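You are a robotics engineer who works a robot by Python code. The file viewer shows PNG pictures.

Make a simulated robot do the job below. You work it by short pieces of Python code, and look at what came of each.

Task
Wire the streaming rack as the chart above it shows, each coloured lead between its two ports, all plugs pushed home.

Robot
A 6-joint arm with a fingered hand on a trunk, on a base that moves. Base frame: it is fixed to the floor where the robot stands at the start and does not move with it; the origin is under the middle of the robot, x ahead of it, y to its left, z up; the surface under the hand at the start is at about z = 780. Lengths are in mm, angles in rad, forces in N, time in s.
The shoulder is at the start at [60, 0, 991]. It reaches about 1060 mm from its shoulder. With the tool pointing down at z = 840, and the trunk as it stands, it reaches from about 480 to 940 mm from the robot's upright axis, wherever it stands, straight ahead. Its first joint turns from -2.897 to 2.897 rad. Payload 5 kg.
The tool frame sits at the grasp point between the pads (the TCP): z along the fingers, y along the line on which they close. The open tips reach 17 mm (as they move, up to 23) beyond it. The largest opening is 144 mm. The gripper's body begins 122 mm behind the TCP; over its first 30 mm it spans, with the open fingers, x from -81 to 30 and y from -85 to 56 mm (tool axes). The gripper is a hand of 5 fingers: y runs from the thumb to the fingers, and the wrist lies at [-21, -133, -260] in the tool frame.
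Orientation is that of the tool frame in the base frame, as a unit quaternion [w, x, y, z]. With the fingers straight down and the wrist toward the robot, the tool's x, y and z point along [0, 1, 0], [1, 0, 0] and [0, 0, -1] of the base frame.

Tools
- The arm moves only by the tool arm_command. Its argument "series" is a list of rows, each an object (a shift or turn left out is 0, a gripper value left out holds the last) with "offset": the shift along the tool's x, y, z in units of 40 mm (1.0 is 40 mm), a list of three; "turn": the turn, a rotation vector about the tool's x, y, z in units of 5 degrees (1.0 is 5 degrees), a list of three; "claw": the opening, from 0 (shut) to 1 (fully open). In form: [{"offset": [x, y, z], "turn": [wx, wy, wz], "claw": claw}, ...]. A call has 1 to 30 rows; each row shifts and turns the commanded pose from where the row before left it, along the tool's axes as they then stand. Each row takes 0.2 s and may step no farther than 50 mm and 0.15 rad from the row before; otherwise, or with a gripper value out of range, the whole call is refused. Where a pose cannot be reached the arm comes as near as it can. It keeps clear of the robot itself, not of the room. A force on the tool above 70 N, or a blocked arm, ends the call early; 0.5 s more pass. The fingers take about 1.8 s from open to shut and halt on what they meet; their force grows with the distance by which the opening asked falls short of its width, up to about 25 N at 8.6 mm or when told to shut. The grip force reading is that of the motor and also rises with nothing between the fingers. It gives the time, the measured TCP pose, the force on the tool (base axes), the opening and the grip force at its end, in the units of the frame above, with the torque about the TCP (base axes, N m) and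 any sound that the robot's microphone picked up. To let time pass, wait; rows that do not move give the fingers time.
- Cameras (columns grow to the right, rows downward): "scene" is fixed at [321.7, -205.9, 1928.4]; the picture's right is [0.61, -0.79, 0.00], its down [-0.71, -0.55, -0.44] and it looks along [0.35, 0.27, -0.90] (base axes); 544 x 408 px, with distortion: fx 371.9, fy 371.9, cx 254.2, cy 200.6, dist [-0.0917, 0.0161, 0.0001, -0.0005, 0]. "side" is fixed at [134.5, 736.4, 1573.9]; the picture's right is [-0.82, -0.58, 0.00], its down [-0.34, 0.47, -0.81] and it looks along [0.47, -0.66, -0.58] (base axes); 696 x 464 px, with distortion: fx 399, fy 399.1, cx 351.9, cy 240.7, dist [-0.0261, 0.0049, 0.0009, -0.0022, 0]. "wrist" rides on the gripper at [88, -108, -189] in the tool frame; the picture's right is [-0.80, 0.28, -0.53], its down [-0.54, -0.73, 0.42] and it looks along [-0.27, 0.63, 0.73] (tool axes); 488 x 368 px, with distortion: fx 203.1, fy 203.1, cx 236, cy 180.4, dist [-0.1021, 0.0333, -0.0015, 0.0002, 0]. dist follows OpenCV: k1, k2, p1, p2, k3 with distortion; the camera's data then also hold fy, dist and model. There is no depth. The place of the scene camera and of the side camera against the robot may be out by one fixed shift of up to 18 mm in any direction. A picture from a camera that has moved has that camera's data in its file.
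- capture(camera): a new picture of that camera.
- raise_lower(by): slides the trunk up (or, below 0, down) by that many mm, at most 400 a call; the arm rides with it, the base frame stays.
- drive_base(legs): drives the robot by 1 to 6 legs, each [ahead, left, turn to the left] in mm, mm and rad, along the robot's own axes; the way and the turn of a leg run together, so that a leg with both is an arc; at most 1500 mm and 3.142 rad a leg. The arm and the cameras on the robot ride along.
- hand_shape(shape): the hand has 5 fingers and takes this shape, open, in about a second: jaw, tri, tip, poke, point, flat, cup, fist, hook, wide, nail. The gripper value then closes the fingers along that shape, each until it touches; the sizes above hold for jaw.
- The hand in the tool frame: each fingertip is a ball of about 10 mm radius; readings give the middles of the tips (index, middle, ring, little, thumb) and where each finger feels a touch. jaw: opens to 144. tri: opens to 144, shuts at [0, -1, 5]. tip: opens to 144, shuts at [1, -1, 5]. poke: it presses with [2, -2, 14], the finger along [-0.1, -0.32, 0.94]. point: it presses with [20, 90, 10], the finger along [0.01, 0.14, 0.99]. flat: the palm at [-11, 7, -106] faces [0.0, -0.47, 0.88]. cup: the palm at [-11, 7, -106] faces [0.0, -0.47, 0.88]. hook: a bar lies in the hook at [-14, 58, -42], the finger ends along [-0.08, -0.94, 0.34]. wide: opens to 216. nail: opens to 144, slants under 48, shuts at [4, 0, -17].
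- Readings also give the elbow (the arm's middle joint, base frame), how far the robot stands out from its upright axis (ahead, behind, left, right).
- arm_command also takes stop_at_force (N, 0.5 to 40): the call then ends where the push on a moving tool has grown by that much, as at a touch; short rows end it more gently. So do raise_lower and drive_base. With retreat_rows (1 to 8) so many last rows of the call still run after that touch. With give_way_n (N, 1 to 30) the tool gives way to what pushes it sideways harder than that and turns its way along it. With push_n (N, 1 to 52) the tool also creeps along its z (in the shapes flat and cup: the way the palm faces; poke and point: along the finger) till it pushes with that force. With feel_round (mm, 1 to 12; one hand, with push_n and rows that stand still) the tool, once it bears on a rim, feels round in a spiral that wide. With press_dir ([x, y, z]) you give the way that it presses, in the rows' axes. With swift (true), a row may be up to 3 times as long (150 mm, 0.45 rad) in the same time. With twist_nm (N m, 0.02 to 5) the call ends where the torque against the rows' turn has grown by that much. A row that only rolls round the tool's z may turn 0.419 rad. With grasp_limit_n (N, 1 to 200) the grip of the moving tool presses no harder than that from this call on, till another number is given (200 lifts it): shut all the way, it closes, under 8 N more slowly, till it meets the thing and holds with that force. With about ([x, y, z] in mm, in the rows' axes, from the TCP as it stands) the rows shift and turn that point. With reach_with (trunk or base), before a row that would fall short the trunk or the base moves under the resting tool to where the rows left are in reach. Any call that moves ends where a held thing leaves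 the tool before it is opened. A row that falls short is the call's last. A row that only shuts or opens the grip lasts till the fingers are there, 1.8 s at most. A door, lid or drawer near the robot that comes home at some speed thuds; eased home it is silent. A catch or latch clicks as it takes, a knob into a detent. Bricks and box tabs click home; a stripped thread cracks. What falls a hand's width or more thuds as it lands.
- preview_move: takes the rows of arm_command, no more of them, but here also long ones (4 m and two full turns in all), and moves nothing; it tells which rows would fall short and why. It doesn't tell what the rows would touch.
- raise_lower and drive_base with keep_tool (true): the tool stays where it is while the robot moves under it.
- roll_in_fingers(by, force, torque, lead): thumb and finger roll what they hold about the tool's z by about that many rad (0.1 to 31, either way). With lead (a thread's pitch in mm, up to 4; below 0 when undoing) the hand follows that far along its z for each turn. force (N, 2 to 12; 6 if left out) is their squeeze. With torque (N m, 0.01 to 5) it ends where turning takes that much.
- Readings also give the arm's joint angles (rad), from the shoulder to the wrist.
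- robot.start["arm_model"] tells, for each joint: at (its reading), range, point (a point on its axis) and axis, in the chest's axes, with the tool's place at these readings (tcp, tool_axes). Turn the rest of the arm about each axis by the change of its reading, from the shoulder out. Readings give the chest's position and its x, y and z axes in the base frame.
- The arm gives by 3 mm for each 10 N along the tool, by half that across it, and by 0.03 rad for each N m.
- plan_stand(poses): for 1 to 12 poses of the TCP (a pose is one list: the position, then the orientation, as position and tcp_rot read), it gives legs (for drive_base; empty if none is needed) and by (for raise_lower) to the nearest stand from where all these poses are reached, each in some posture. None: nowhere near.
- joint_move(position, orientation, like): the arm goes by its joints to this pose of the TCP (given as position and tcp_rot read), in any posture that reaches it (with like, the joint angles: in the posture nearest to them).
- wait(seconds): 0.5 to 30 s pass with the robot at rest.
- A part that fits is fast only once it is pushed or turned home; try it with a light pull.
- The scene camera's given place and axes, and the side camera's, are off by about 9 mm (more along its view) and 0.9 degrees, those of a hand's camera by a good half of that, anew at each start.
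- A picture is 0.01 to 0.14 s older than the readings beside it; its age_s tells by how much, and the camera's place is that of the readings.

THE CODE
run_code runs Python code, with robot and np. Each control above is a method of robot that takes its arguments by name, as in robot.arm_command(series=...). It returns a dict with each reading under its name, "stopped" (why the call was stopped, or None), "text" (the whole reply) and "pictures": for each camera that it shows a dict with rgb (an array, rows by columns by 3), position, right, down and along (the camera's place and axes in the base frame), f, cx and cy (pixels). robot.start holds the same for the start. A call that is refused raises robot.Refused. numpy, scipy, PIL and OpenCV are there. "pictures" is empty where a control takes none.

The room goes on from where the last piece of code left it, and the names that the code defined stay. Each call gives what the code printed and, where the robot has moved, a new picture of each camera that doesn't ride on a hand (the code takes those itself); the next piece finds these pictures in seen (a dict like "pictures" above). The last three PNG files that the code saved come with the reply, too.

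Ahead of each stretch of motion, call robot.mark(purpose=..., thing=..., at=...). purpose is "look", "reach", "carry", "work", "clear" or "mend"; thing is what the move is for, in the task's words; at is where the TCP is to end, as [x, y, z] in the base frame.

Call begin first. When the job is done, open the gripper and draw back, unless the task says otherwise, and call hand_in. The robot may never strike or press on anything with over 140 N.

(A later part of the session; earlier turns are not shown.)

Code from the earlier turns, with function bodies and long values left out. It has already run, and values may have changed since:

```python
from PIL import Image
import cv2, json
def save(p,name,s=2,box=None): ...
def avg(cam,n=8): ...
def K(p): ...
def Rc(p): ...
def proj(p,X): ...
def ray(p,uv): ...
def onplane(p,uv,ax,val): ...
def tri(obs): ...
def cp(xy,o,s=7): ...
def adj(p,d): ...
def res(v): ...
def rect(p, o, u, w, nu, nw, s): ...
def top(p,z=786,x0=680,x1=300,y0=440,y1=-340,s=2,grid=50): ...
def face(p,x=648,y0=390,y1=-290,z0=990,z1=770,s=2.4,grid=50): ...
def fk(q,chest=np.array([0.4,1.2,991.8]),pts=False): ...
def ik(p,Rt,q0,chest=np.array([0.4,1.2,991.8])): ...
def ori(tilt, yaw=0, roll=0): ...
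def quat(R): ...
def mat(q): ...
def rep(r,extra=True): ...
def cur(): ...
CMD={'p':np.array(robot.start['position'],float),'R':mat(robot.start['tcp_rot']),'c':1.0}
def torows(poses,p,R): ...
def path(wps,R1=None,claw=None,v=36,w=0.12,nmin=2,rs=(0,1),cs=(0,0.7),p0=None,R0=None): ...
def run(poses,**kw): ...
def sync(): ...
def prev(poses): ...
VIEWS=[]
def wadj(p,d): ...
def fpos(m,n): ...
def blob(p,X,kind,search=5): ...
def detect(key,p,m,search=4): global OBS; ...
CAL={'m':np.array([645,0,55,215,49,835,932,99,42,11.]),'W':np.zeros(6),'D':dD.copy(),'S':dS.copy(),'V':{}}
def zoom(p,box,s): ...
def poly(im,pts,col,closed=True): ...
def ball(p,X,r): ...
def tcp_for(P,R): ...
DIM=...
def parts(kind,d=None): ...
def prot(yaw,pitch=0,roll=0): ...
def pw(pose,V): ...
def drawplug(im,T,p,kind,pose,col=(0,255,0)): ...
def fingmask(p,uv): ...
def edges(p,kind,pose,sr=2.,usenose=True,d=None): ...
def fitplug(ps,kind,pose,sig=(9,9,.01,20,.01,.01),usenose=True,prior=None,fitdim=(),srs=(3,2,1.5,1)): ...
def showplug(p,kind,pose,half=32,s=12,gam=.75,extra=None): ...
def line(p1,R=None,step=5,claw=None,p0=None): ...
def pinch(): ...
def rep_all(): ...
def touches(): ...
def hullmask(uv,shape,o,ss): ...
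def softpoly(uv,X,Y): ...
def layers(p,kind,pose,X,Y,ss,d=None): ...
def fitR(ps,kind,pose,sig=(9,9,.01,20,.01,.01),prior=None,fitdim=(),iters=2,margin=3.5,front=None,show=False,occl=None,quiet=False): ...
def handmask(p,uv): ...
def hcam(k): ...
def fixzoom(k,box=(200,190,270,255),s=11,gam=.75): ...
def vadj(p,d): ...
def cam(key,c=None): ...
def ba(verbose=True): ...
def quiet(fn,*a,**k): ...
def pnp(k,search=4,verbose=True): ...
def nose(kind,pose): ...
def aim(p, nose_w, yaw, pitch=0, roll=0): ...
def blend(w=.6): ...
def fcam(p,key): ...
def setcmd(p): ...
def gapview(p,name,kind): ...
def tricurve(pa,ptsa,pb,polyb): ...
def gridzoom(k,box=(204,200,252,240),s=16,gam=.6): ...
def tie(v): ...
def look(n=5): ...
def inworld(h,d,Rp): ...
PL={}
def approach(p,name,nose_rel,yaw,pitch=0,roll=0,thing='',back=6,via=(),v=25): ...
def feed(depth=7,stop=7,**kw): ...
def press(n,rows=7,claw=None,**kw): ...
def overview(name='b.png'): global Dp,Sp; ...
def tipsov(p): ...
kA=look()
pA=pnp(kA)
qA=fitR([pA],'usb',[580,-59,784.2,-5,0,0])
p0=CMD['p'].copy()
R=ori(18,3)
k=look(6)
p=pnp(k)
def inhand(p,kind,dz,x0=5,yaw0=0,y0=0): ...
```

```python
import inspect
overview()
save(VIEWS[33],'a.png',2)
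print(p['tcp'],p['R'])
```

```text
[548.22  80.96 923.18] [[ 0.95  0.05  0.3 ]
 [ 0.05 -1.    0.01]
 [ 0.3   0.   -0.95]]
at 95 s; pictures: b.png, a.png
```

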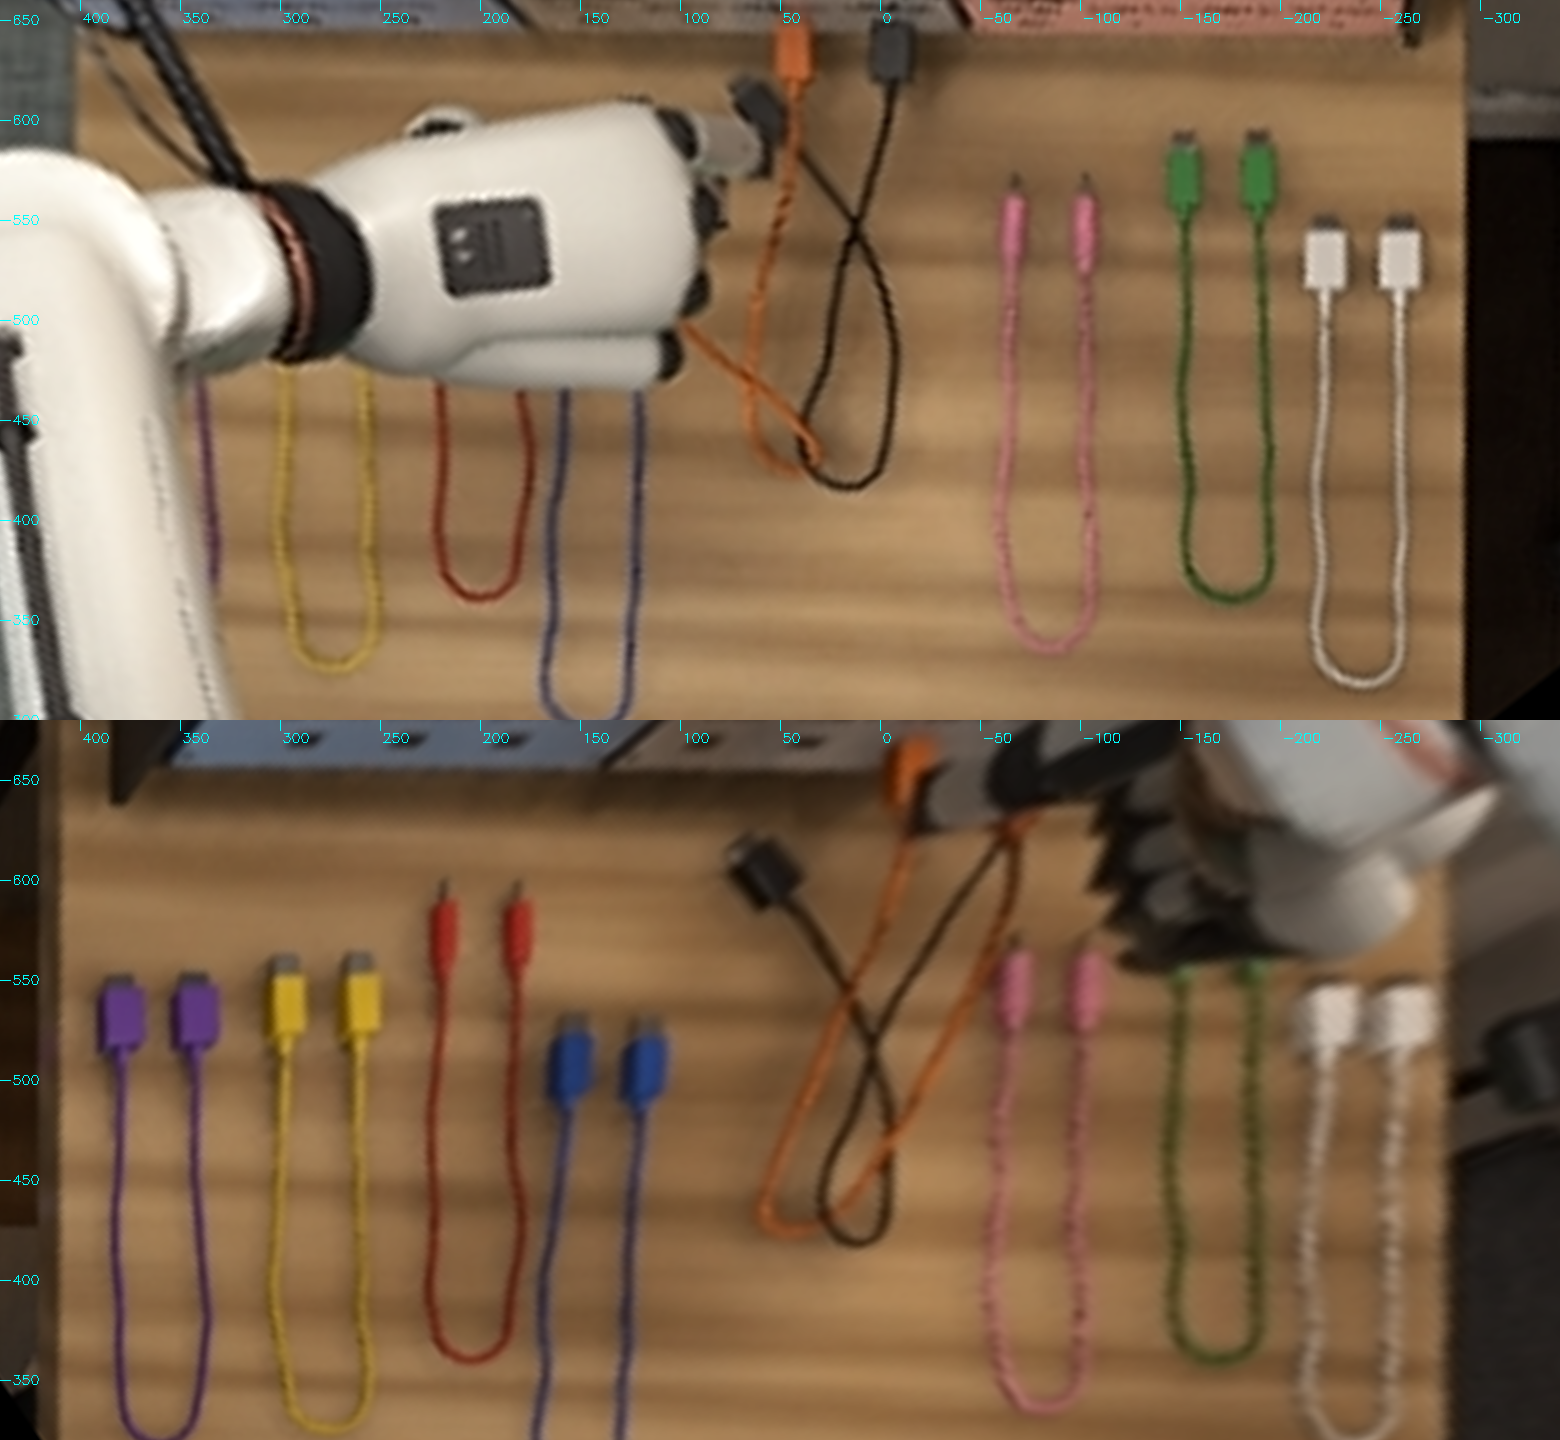

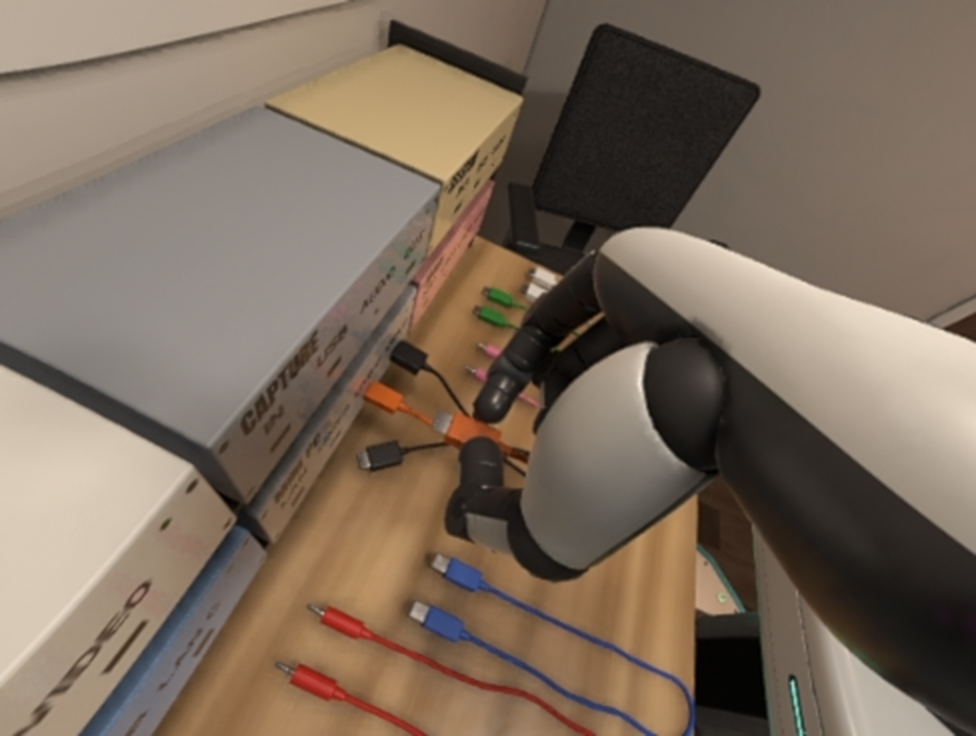

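```python
approach(p,'kUSB',[24.5,1.5,5.2],2.,thing='orange lead, second plug into capture USB')
r=feed(7,6)
```

```text
t 96.2 p [603.4, 80.8, 924.7] F [-1.0, -0.2, 0.4] T [0.01, -0.02, 0.01] open 8.2 grip 20.0 stop None
  > touch: [[-1.2, 7.4, -8.3], -, -, -, [-3.3, -9.3, -7.5]]
  > joints allow a turn about the tool's z of: [2.094, -1.571]
   meas-cmd [-0.99  0.5  -0.07] deg [ 0.09 -0.34 -0.05] tips [4.8, 13.2, -16.5] [2.0, -17.5, -17.2]
off [-6.99  0.5  -0.07]
t 98.0 p [614.6, 80.5, 925.3] F [-0.9, 0.3, -0.3] T [0.03, -0.04, 0.0] open 7.4 grip 19.8 stop stopped in row 6: the force on the tool changed by as much as was asked; the commanded pose now lies on the row's line, as far along as the tool got
  > touch: [[-0.8, 7.2, -7.9], -, -, -, [-3.5, -8.7, -6.9]]
  > joints allow a turn about the tool's z of: [2.094, -1.571]
  > stopped in row 6: the force on the tool changed by as much as was asked; the commanded pose now lies on the row's line, as far along as the tool got
   meas-cmd [-2.79  0.2   0.53] deg [-0.02 -0.34 -0.07] tips [4.8, 13.2, -16.5] [2.0, -17.5, -17.2]
touch world [[611.5, 73.3, 932.6], None, None, None, [609.1, 89.2, 930.7]]
depth [4.21 0.2  0.53]
at 98 s; pictures: scene, side
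```

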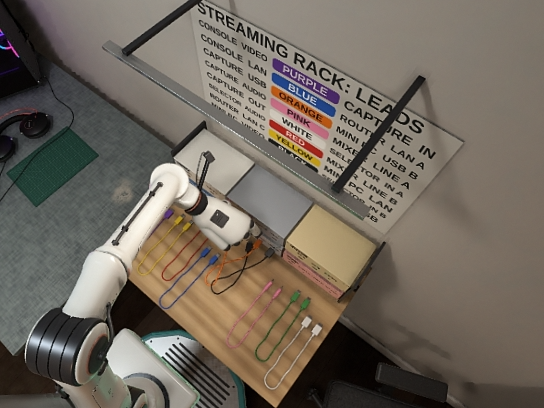

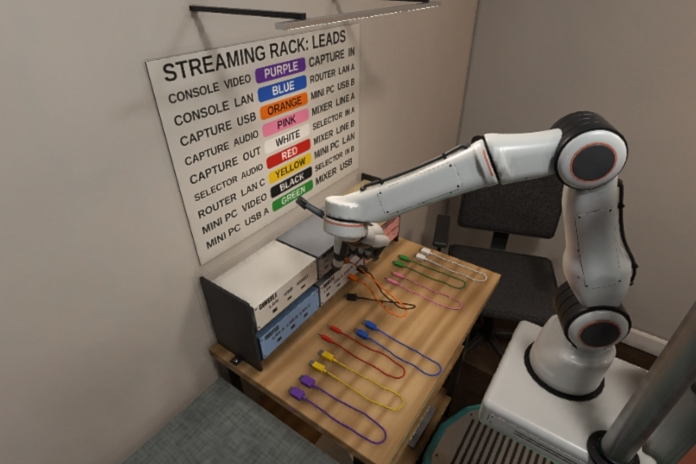

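```python
k=look(5)
Sp=fcam(avg('scene',6),'S'); Dp=fcam(avg('side',6),'D')
def zo(p,X,half=30,s=10,gam=.75,marks=()):
    c=proj(p,X)[0]; box=(int(c[0]-half),int(c[1]-half),int(c[0]-half)+2*half,int(c[1]-half)+2*half)
    im,T=zoom(p,box,s); im=(255*(im/255.)**gam).astype(np.uint8)
    for m in marks:
        u=T(proj(p,m))[0]; cv2.circle(im,(int(u[0]),int(u[1])),3,(0,255,0),1)
    return im
port=fpos(CAL['m'],'kUSB')
Image.fromarray(np.hstack([zo(Sp,port,25,10,marks=[port]),zo(Dp,port,25,10,marks=[port]),zo(cam(k),port,25,10,marks=[port])])).save('a.png')
save(VIEWS[k],'b.png',2)
```

```text
at 98 s; pictures: a.png, b.png
```

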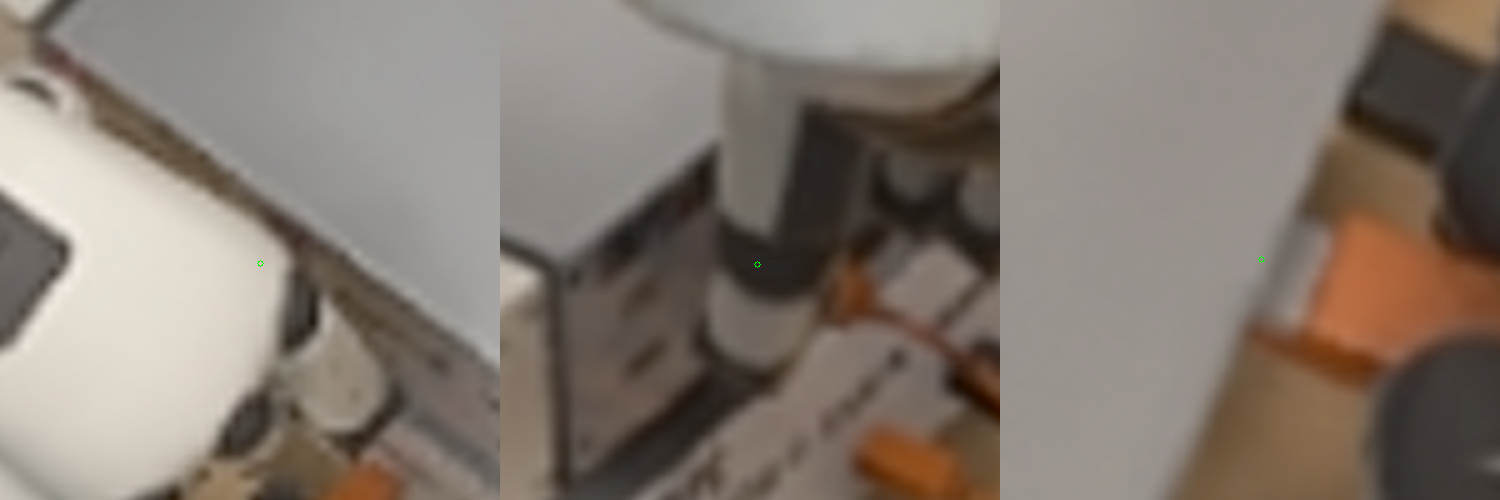

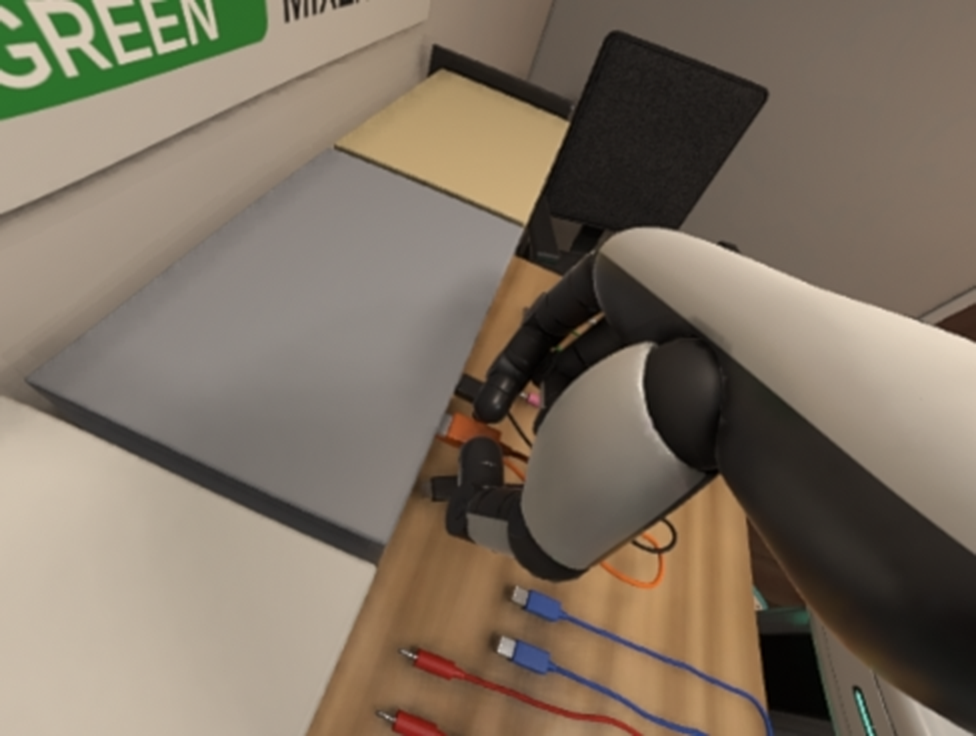

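```python
Image.fromarray(np.hstack([fixzoom(33,(210,195,260,235),14),fixzoom(k,(210,195,260,235),14)])).save('a.png')
q=cam(k); print(q['position'],q['tcp'])
def occl_top(p,pts):
    # pixels beyond the rack's upper front edge
    e=proj(p,np.array([[fpos(CAL['m'],'kUSB')[0],y,979.] for y in (140,20)])); d=e[1]-e[0]
    return (d[0]*(pts[:,1]-e[0][1])-d[1]*(pts[:,0]-e[0][0]))/np.linalg.norm(d)<1.5
b=fitR([q],'usb',[*(q['tcp']+[2.5,1,5.2]),0,0,0],sig=(5,5,.01,10,.01,.01),occl=lambda p,pts:~occl_top(p,pts) if occl_top(p,proj(p,[q['tcp']]))[0] else occl_top(p,pts))
print(b[:3]-q['tcp'],nose('usb',b)-port)
Image.fromarray(showplug(q,'usb',b,half=28,s=13)).save('b.png')
```

```text
[ 634.6   187.97 1124.34] [612.35  80.02 924.97]
usb pose [614.58  80.97 930.17  -1.07   0.    -0.  ] sd [0.05 0.04 0.01 0.17 0.01 0.01] rms 0.82 {}
[2.23 0.95 5.2 ] [ 1.65 -0.27  0.2 ]
at 98 s; pictures: a.png, b.png
```

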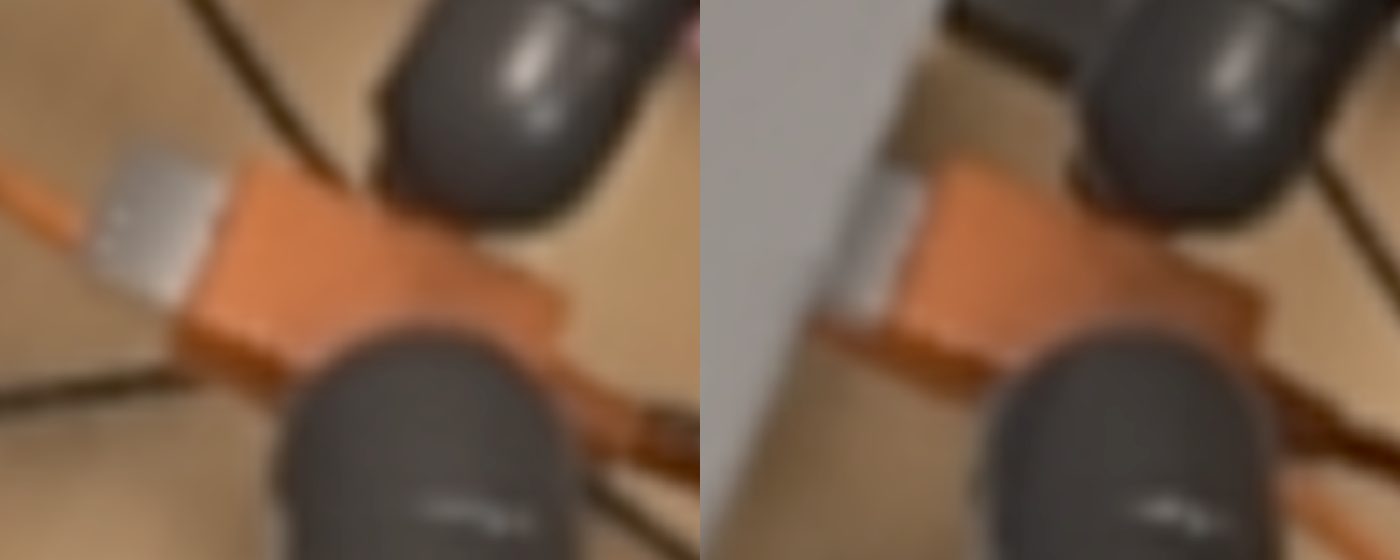

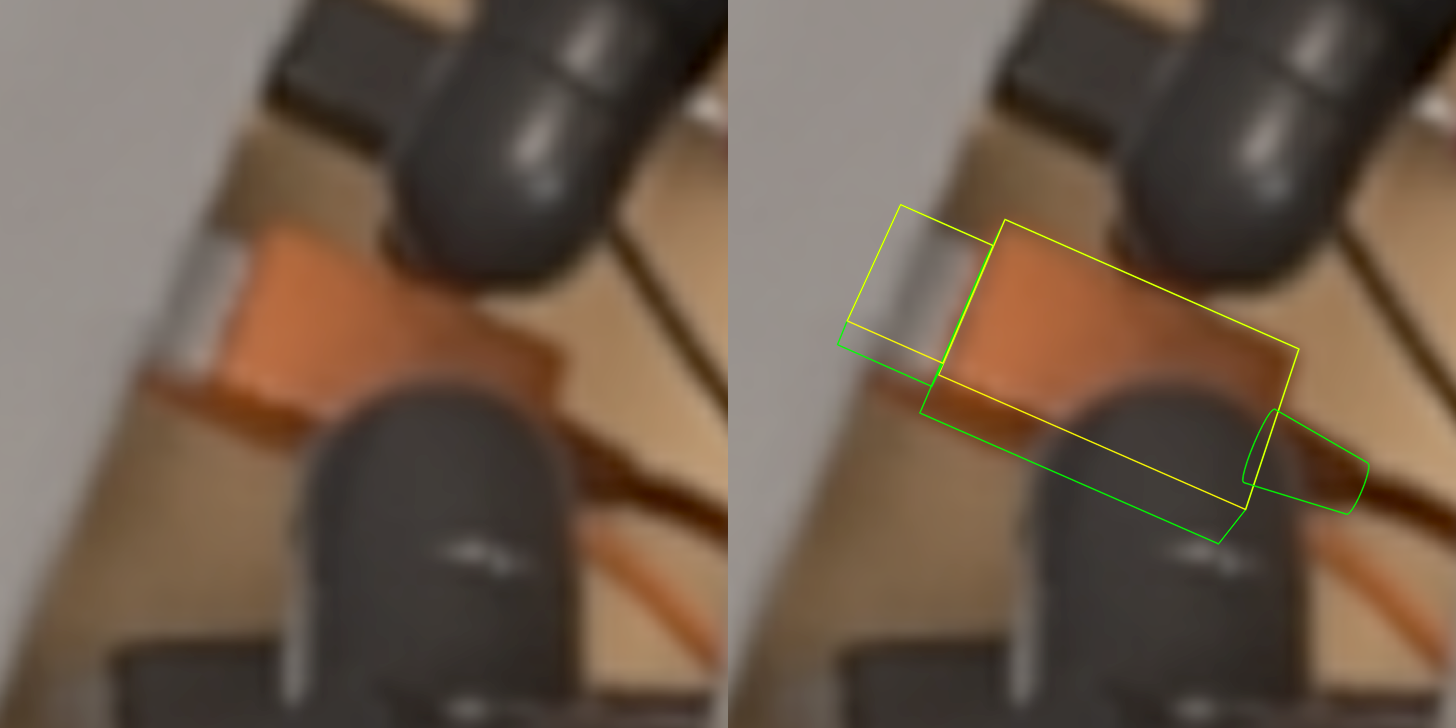

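```python
r=press(9,6,0.,grasp_limit_n=25)
k=look(5)
Image.fromarray(np.hstack([fixzoom(k-1,(210,195,260,235),14),fixzoom(k,(210,195,260,235),14)])).save('a.png')
```

```text
t 99.5 p [613.2, 78.9, 926.3] F [-6.8, -3.7, 0.3] T [0.07, -0.05, -0.1] open 6.8 grip 25.3 stop None
  > mean force: [-6.56, -3.35, 0.04]
  > touch: [[3.2, 7.8, -7.4], -, -, -, [-2.6, -7.8, -7.4]]
  > joints allow a turn about the tool's z of: [2.094, -1.571]
   meas-cmd [-1.4 -1.6  1. ] deg [-0.25  0.34  0.08] tips [9.2, 14.0, -15.3] [1.6, -15.4, -16.7]
touch world [[614.1, 71.2, 934.4], None, None, None, [608.4, 86.7, 932.5]]
depth [ 2.81 -1.4   1.53]
at 100 s; pictures: scene, side, a.png
```

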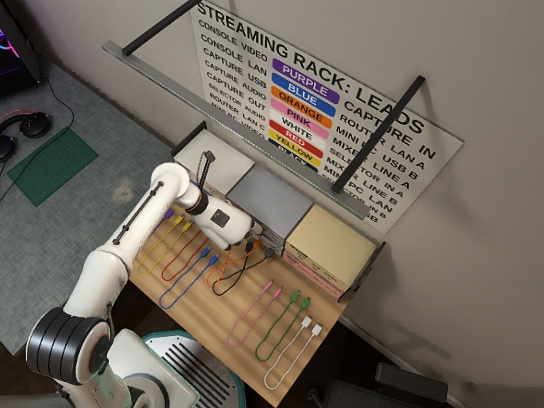

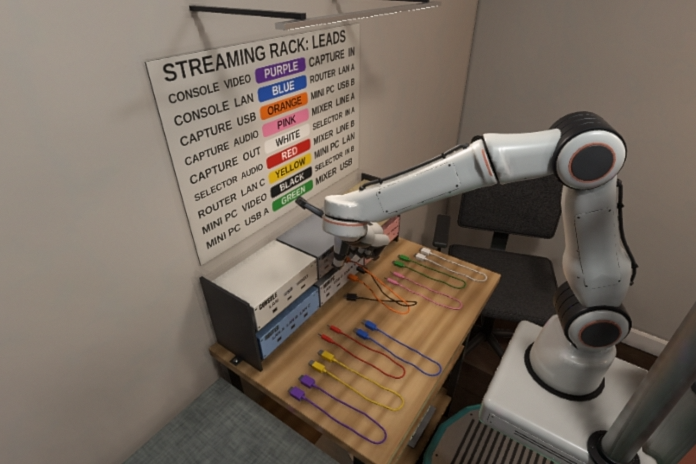

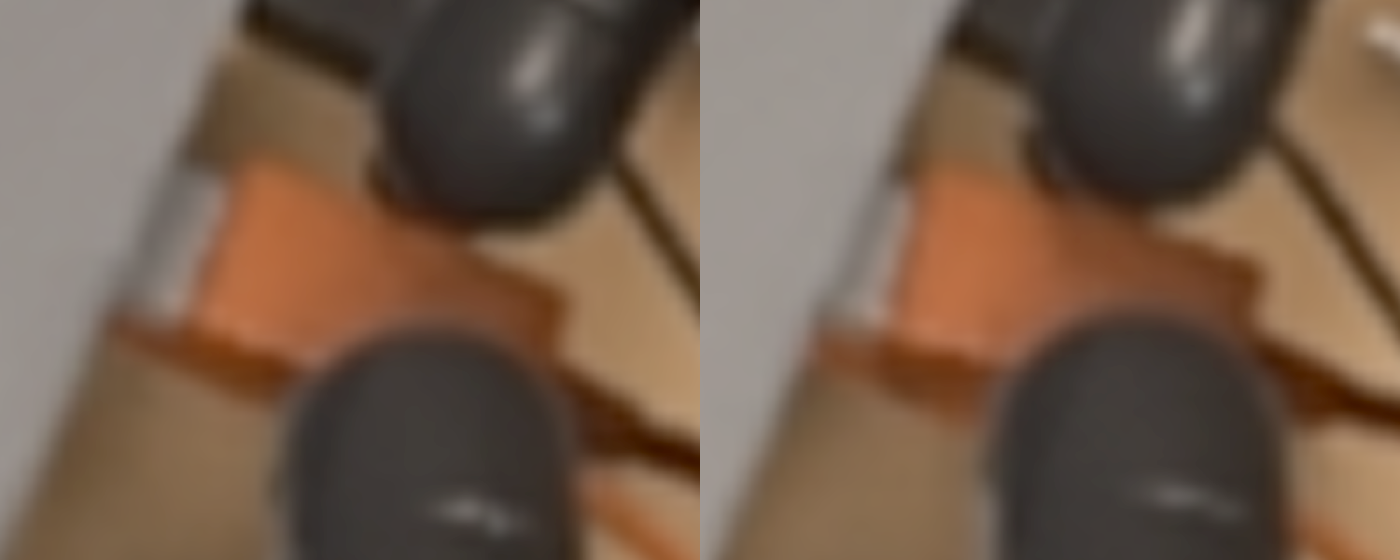

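```python
r=press(10,6,0.,grasp_limit_n=20)
k=look(5)
Image.fromarray(np.hstack([fixzoom(k-1,(210,195,260,235),14),fixzoom(k,(210,195,260,235),14)])).save('a.png')
```

```text
t 101.1 p [618.5, 81.1, 924.1] F [-5.6, 0.6, 0.0] T [0.0, -0.05, 0.01] open 6.8 grip 19.8 stop None
  > mean force: [-5.78, 0.09, 0.44]
  > touch: [[-1.6, 6.7, -7.6], -, -, -, [-1.4, -9.0, -6.0]]
  > joints allow a turn about the tool's z of: [2.094, -1.571]
   meas-cmd [ 5.3  2.2 -2.2] deg [-0.15  0.23  0.21] tips [4.1, 14.2, -15.1] [5.2, -17.2, -16.7]
touch world [[614.8, 74.4, 930.9], None, None, None, [615.2, 90.1, 929.3]]
depth [ 8.11  0.8  -0.67]
at 101 s; pictures: scene, side, a.png
```

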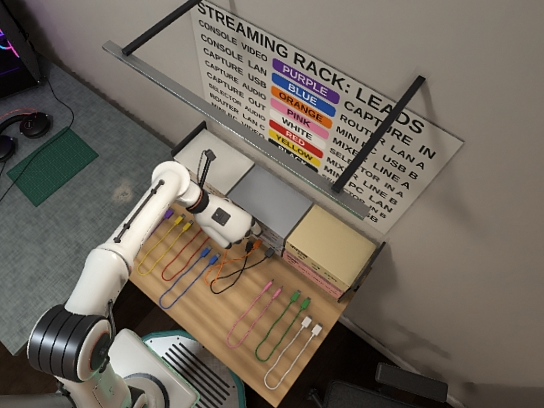

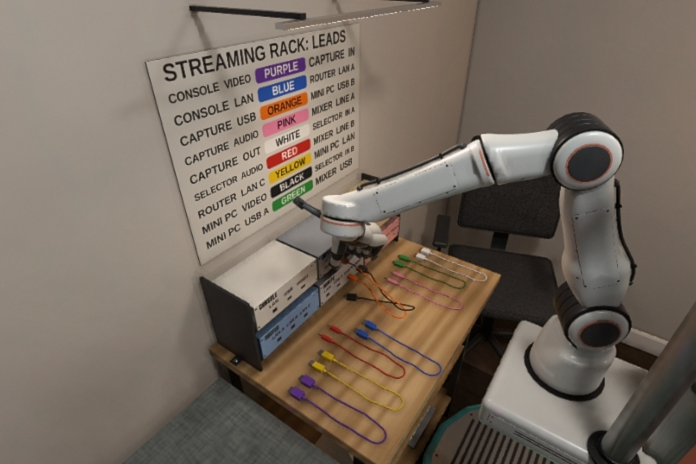

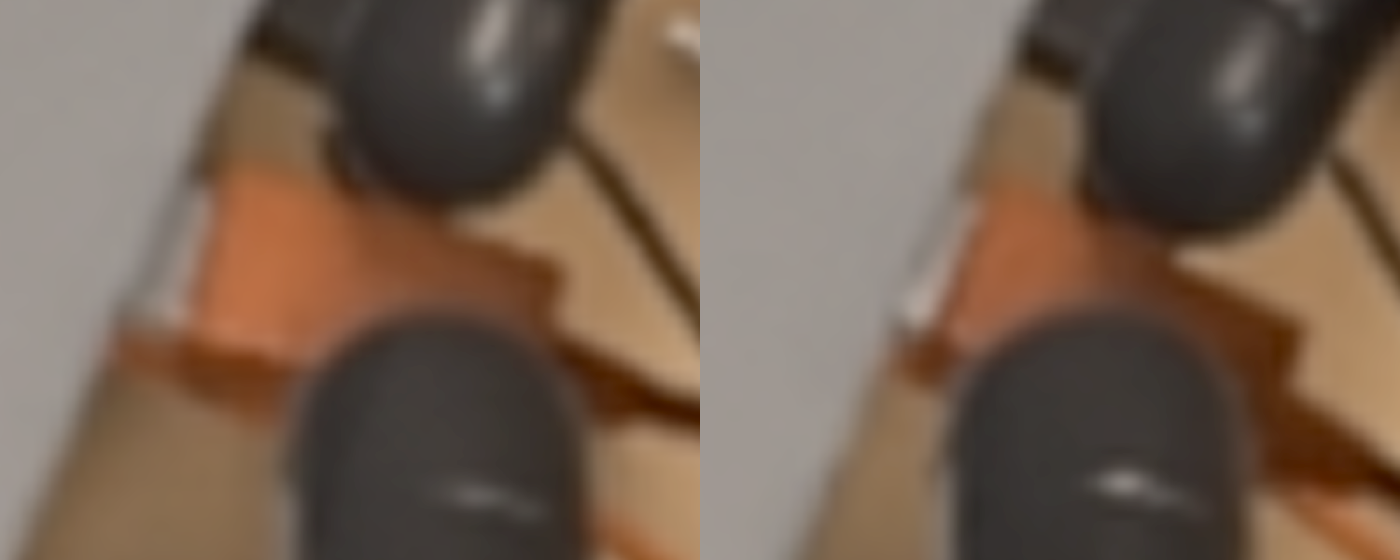

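```python
def behind(name,kind,gap=2.5,dy=-2,dz=-10.5,op=21,cl=5,thing=None,R=None,clear=15):
    port=fpos(CAL['m'],name); sync(); R=CMD['R'] if R is None else R
    xr=port[0]-DIM[kind]['L']-gap; P=np.array([xr-clear,port[1]+dy,port[2]+dz])
    robot.mark(purpose='work',thing=thing or PL['thing'],at=[float(P[0]+clear),float(P[1]),float(P[2])])
    p0=CMD['p']-[1.5,0,0]
    ps=[(p0,CMD['R'],op/140)]*2+path([[(p0[0]+P[0])/2,(p0[1]+P[1])/2,p0[2]-1],P],R,v=12,p0=p0)+[(P,R,cl/140)]
    return run(ps)
def shove(n=26,rows=9,**kw):
    fwd=list(CMD['R'].T@np.array([1.,0,0]))
    r=run([(CMD['p'],CMD['R'],None)]*rows,push_n=n,press_dir=fwd,**kw); touches(); return r
r=behind('kUSB','usb',R=ori(15,0))
k=look(5); p=pnp(k)
Image.fromarray(np.hstack([fixzoom(k,(195,180,265,245),11)])).save('a.png')
```

```text
t 103.8 p [592.8, 79.3, 921.6] F [-0.4, 0.3, -0.2] T [-0.01, -0.01, 0.01] open 5.2 grip 0.1 stop None
  > joints allow a turn about the tool's z of: [2.094, -1.571]
   meas-cmd [2.37 0.47 2.13] deg [ 0.39 -0.29 -0.3 ] tips [4.4, 9.5, -16.8] [3.0, -12.4, -19.0]
pnp: too few 0
at 104 s; pictures: scene, side, a.png
```

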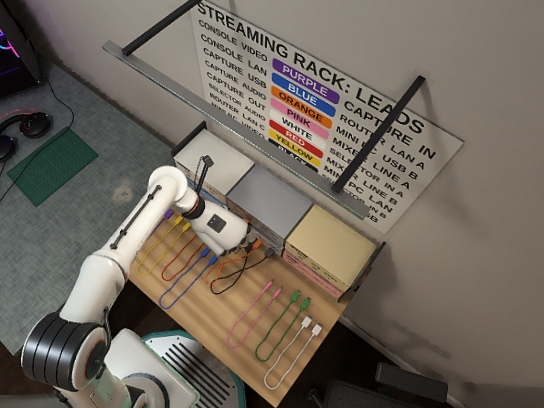

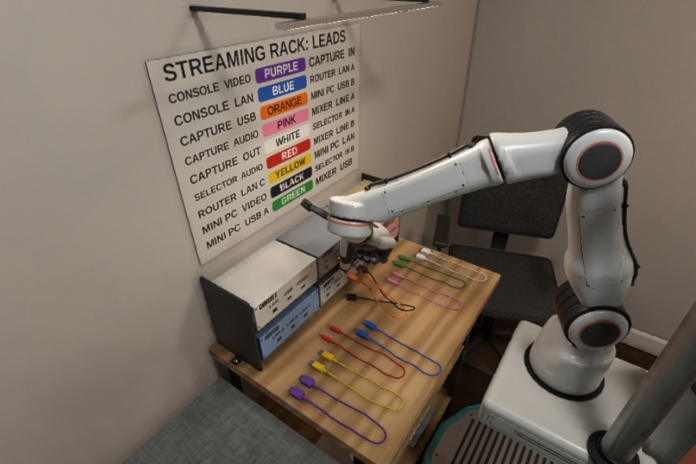

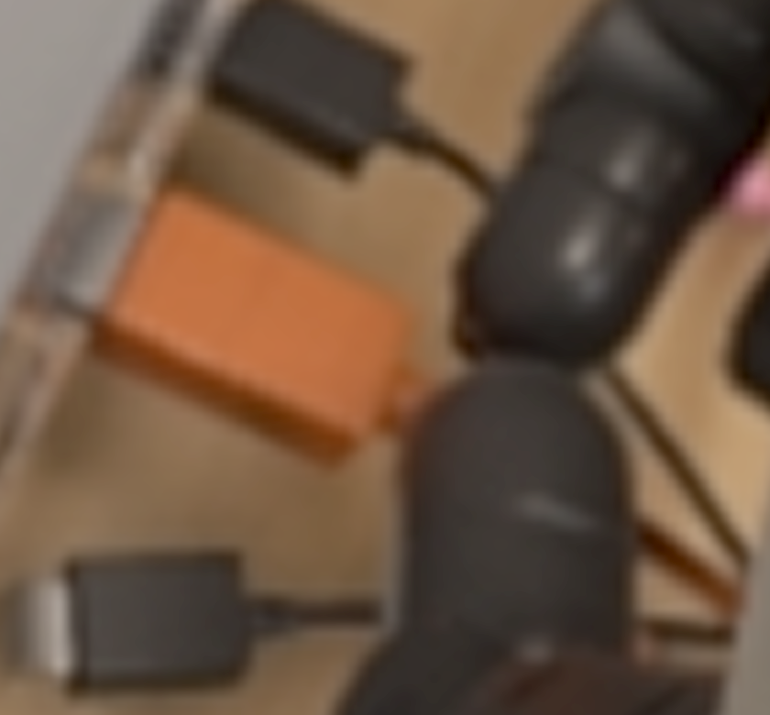

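```python
sync()
fwd=list(CMD['R'].T@np.array([1.,0,0]))
P=CMD['p']+[2,0,-2]
r=run([(P,CMD['R'],None)]*10,push_n=26,press_dir=fwd); touches()
k=look(5)
Image.fromarray(np.hstack([fixzoom(k,(195,180,265,245),11)])).save('a.png')
```

```text
t 106.9 p [596.6, 78.8, 916.8] F [-32.0, 1.8, -0.7] T [0.01, -0.25, 0.23] open 6.1 grip 0.0 stop None
  > mean force: [-23.24, 0.18, 0.98]
  > touch: [-, -, -, -, [8.8, -8.4, -6.3]]
  > joints allow a turn about the tool's z of: [2.094, -1.571]
   meas-cmd [ 1.8 -0.5 -2.8] deg [0.1  0.23 0.13] tips [4.5, 12.2, -15.1] [1.3, -14.4, -18.3]
touch world [None, None, None, None, [603.5, 87.1, 925.2]]
at 107 s; pictures: scene, side, a.png
```

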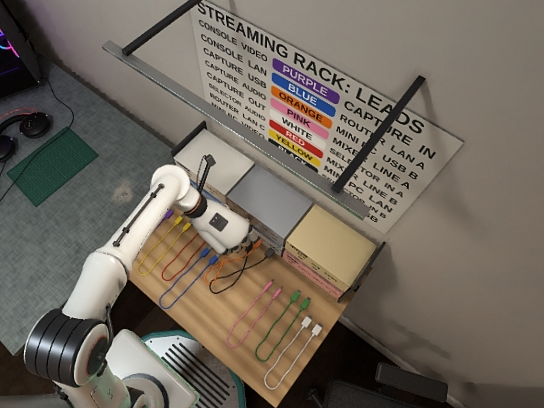

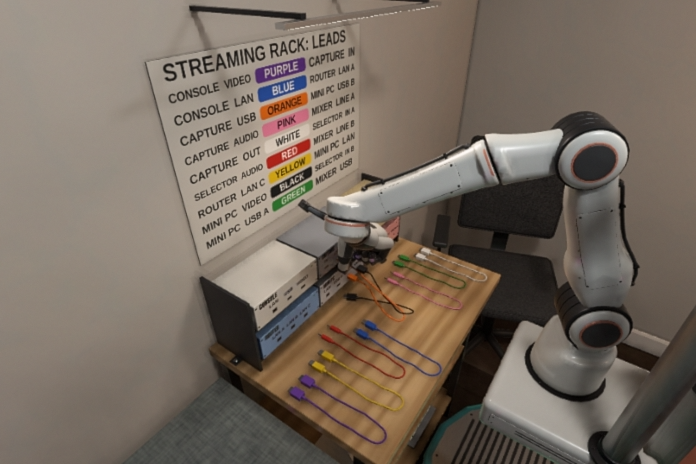

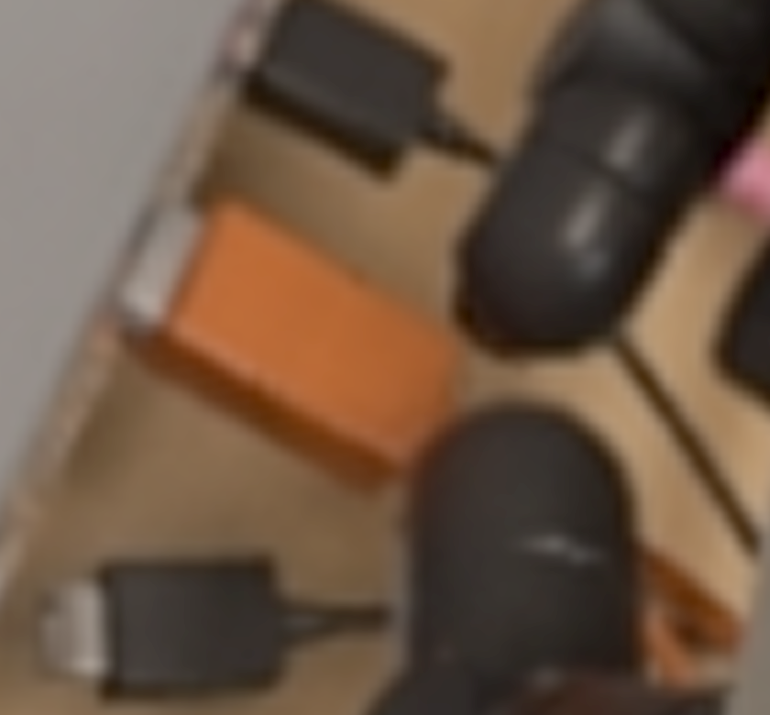

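```python
Sp=fcam(avg('scene',6),'S'); Dp=fcam(avg('side',6),'D')
port=fpos(CAL['m'],'kUSB')
def inport(name,kind):
    port=fpos(CAL['m'],name)
    def pr(v):
        R=prot(*v[3:6]); ax=R[:,0]; t=(port[0]-v[0])/ax[0]; X=np.array(v[:3])+t*ax
        return [(X[1]-port[1])/.4,(X[2]-port[2])/.4]
    return pr
for kk in (k-1,k):
    q=cam(kk)
    b=fitR([q],'usb',[port[0]-17.5,port[1],port[2],0,0,0],sig=(5,5,5,10,15,3),prior=inport('kUSB','usb'))
    print(q['tcp'],nose('usb',b)-port)
    Image.fromarray(showplug(q,'usb',b,half=28,s=13,extra=tipsov(q))).save('b.png' if kk==k else 'c.png')
Image.fromarray(np.hstack([zo(Sp,port,25,12,marks=[port]),zo(Dp,port,25,12,marks=[port])])).save('a.png')
```

```text
usb pose [618.75  85.17 936.75   3.61  12.61  -4.27] sd [0.05 0.08 0.16 0.3  0.5  0.43] rms 1.30 {}
[593.27  79.57 920.83] [ 5.25  5.69 11.58]
usb pose [619.36  96.11 953.51   9.08  27.55  -5.42] sd [0.08 0.1  0.2  0.27 0.39 0.41] rms 1.91 {}
[596.34  79.43 915.78] [ 3.7  18.37 33.71]
at 107 s; pictures: c.png, b.png, a.png
```

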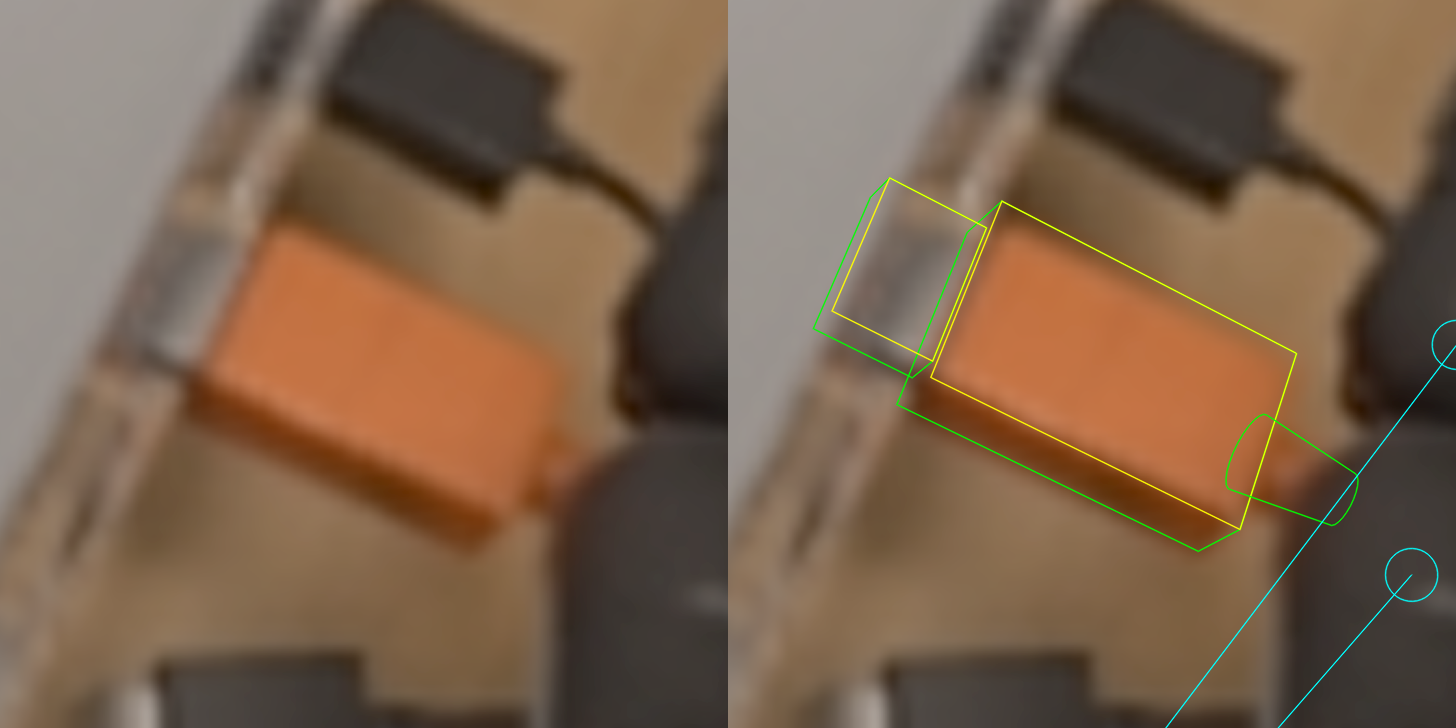

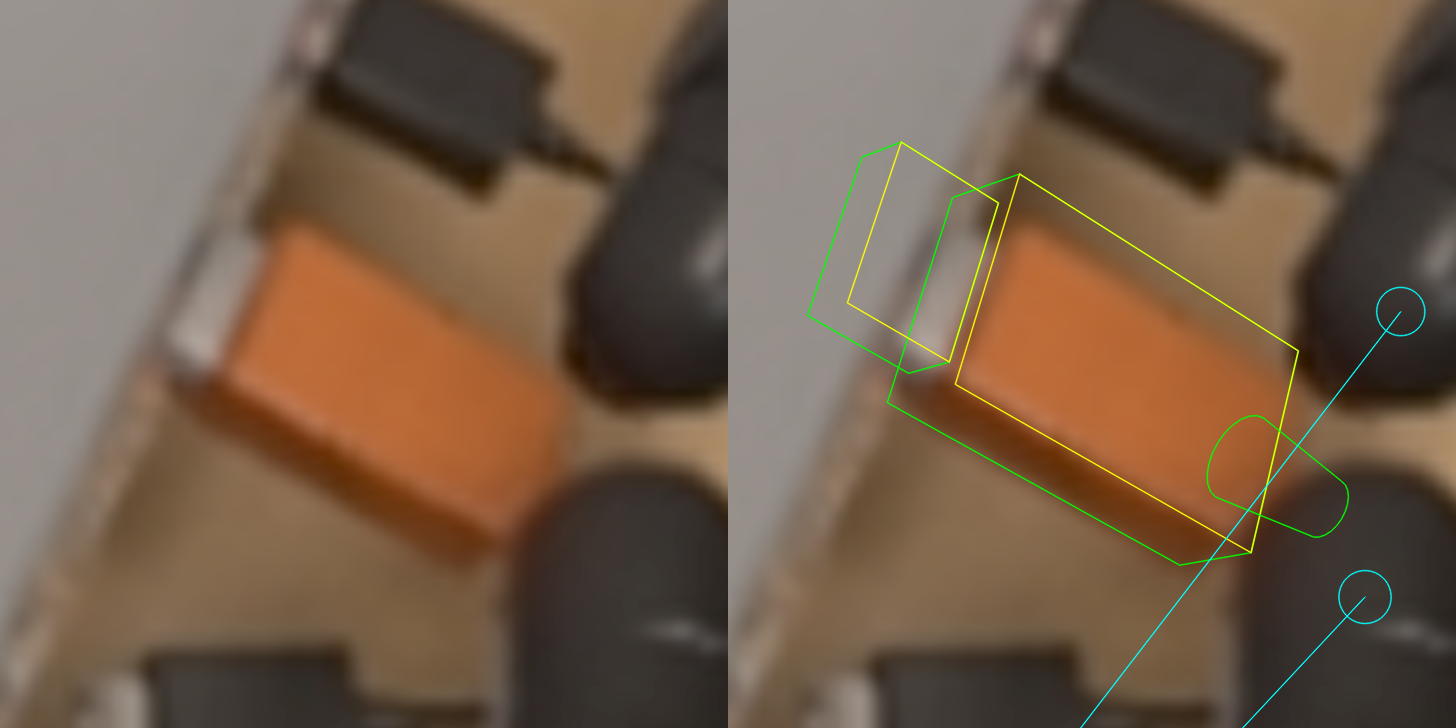

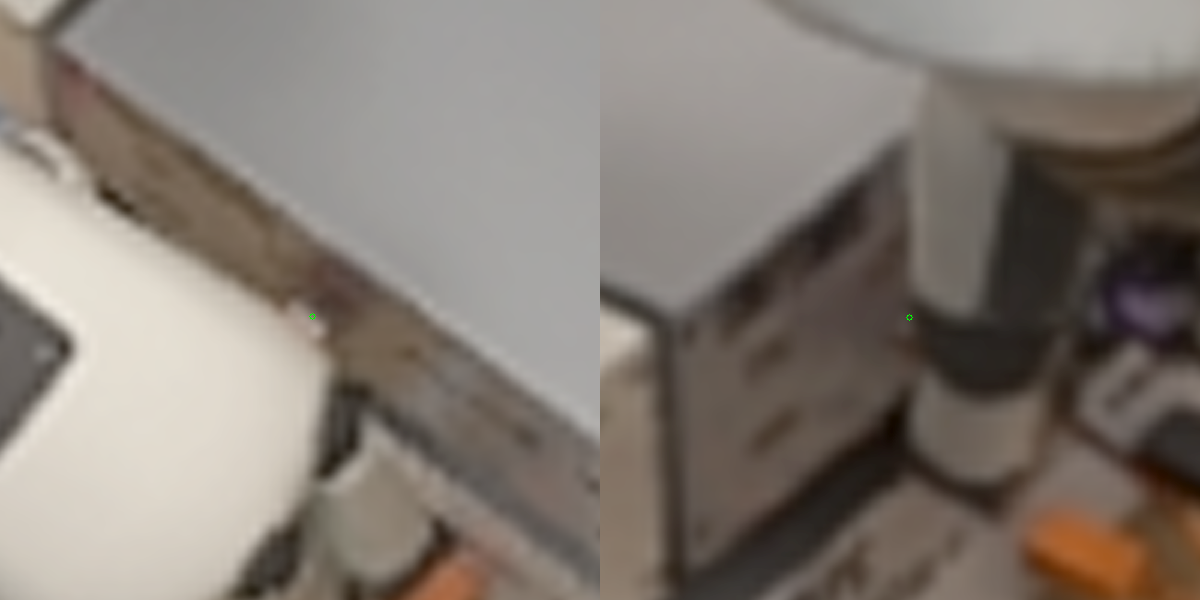

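```python
sync(); robot.mark(purpose='mend',thing='orange lead, second plug in capture USB',at=[593.,79.,912.])
p0=CMD['p'].copy()
r=run([(p0-[4,0,0],CMD['R'],None),(p0-[8,0,0],CMD['R'],18/140),(p0-[10,0,1],CMD['R'],18/140)])
k=look(5)
q=cam(k)
Image.fromarray(np.hstack([fixzoom(k,(195,180,275,260),11)])).save('a.png')
```

```text
t 108.0 p [594.6, 75.7, 917.0] F [-18.8, -3.9, 0.7] T [0.06, -0.27, 0.17] open 17.8 grip 0.0 stop None
  > touch: [-, -, -, -, [17.1, -11.7, -10.2]]
  > joints allow a turn about the tool's z of: [2.094, -1.571]
  > heard: snap
   meas-cmd [ 8.  -3.1  1.2] deg [ 0.03 -0.11 -0.23] tips [3.3, 19.0, -13.9] [9.3, -18.7, -20.9]
at 108 s; pictures: scene, side, a.png
```

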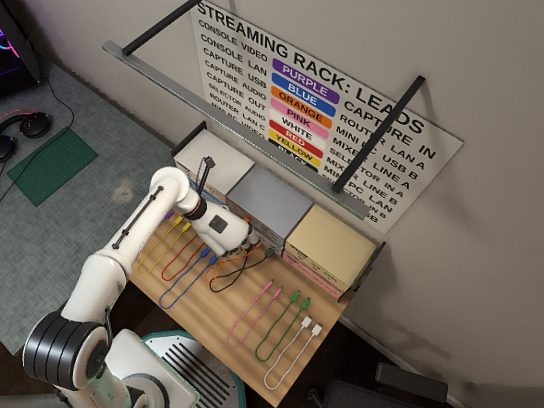

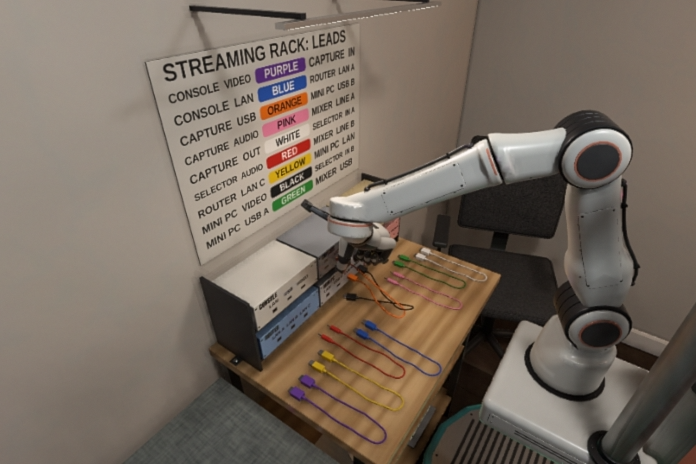

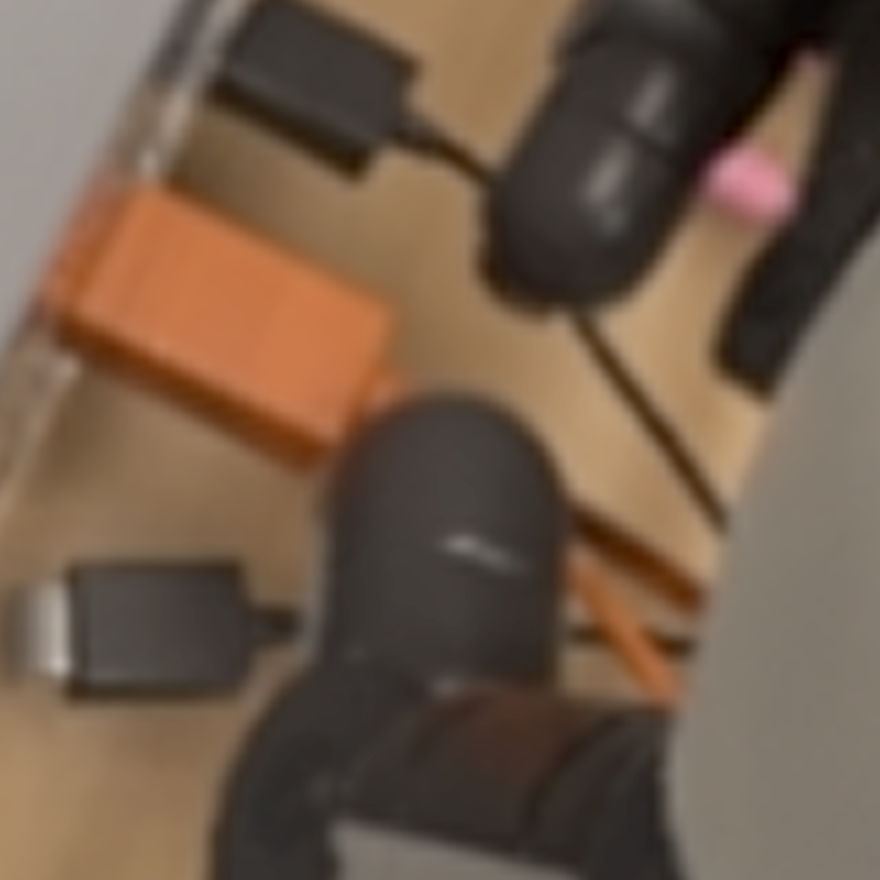

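```python
Sp=fcam(avg('scene',8),'S'); Dp=fcam(avg('side',8),'D')
save(Sp,'a.png',8,(185,215,325,335)); save(Dp,'b.png',9,(320,240,450,340)); save(VIEWS[k],'c.png',2.5)
```

```text
at 109 s; pictures: a.png, b.png, c.png
```

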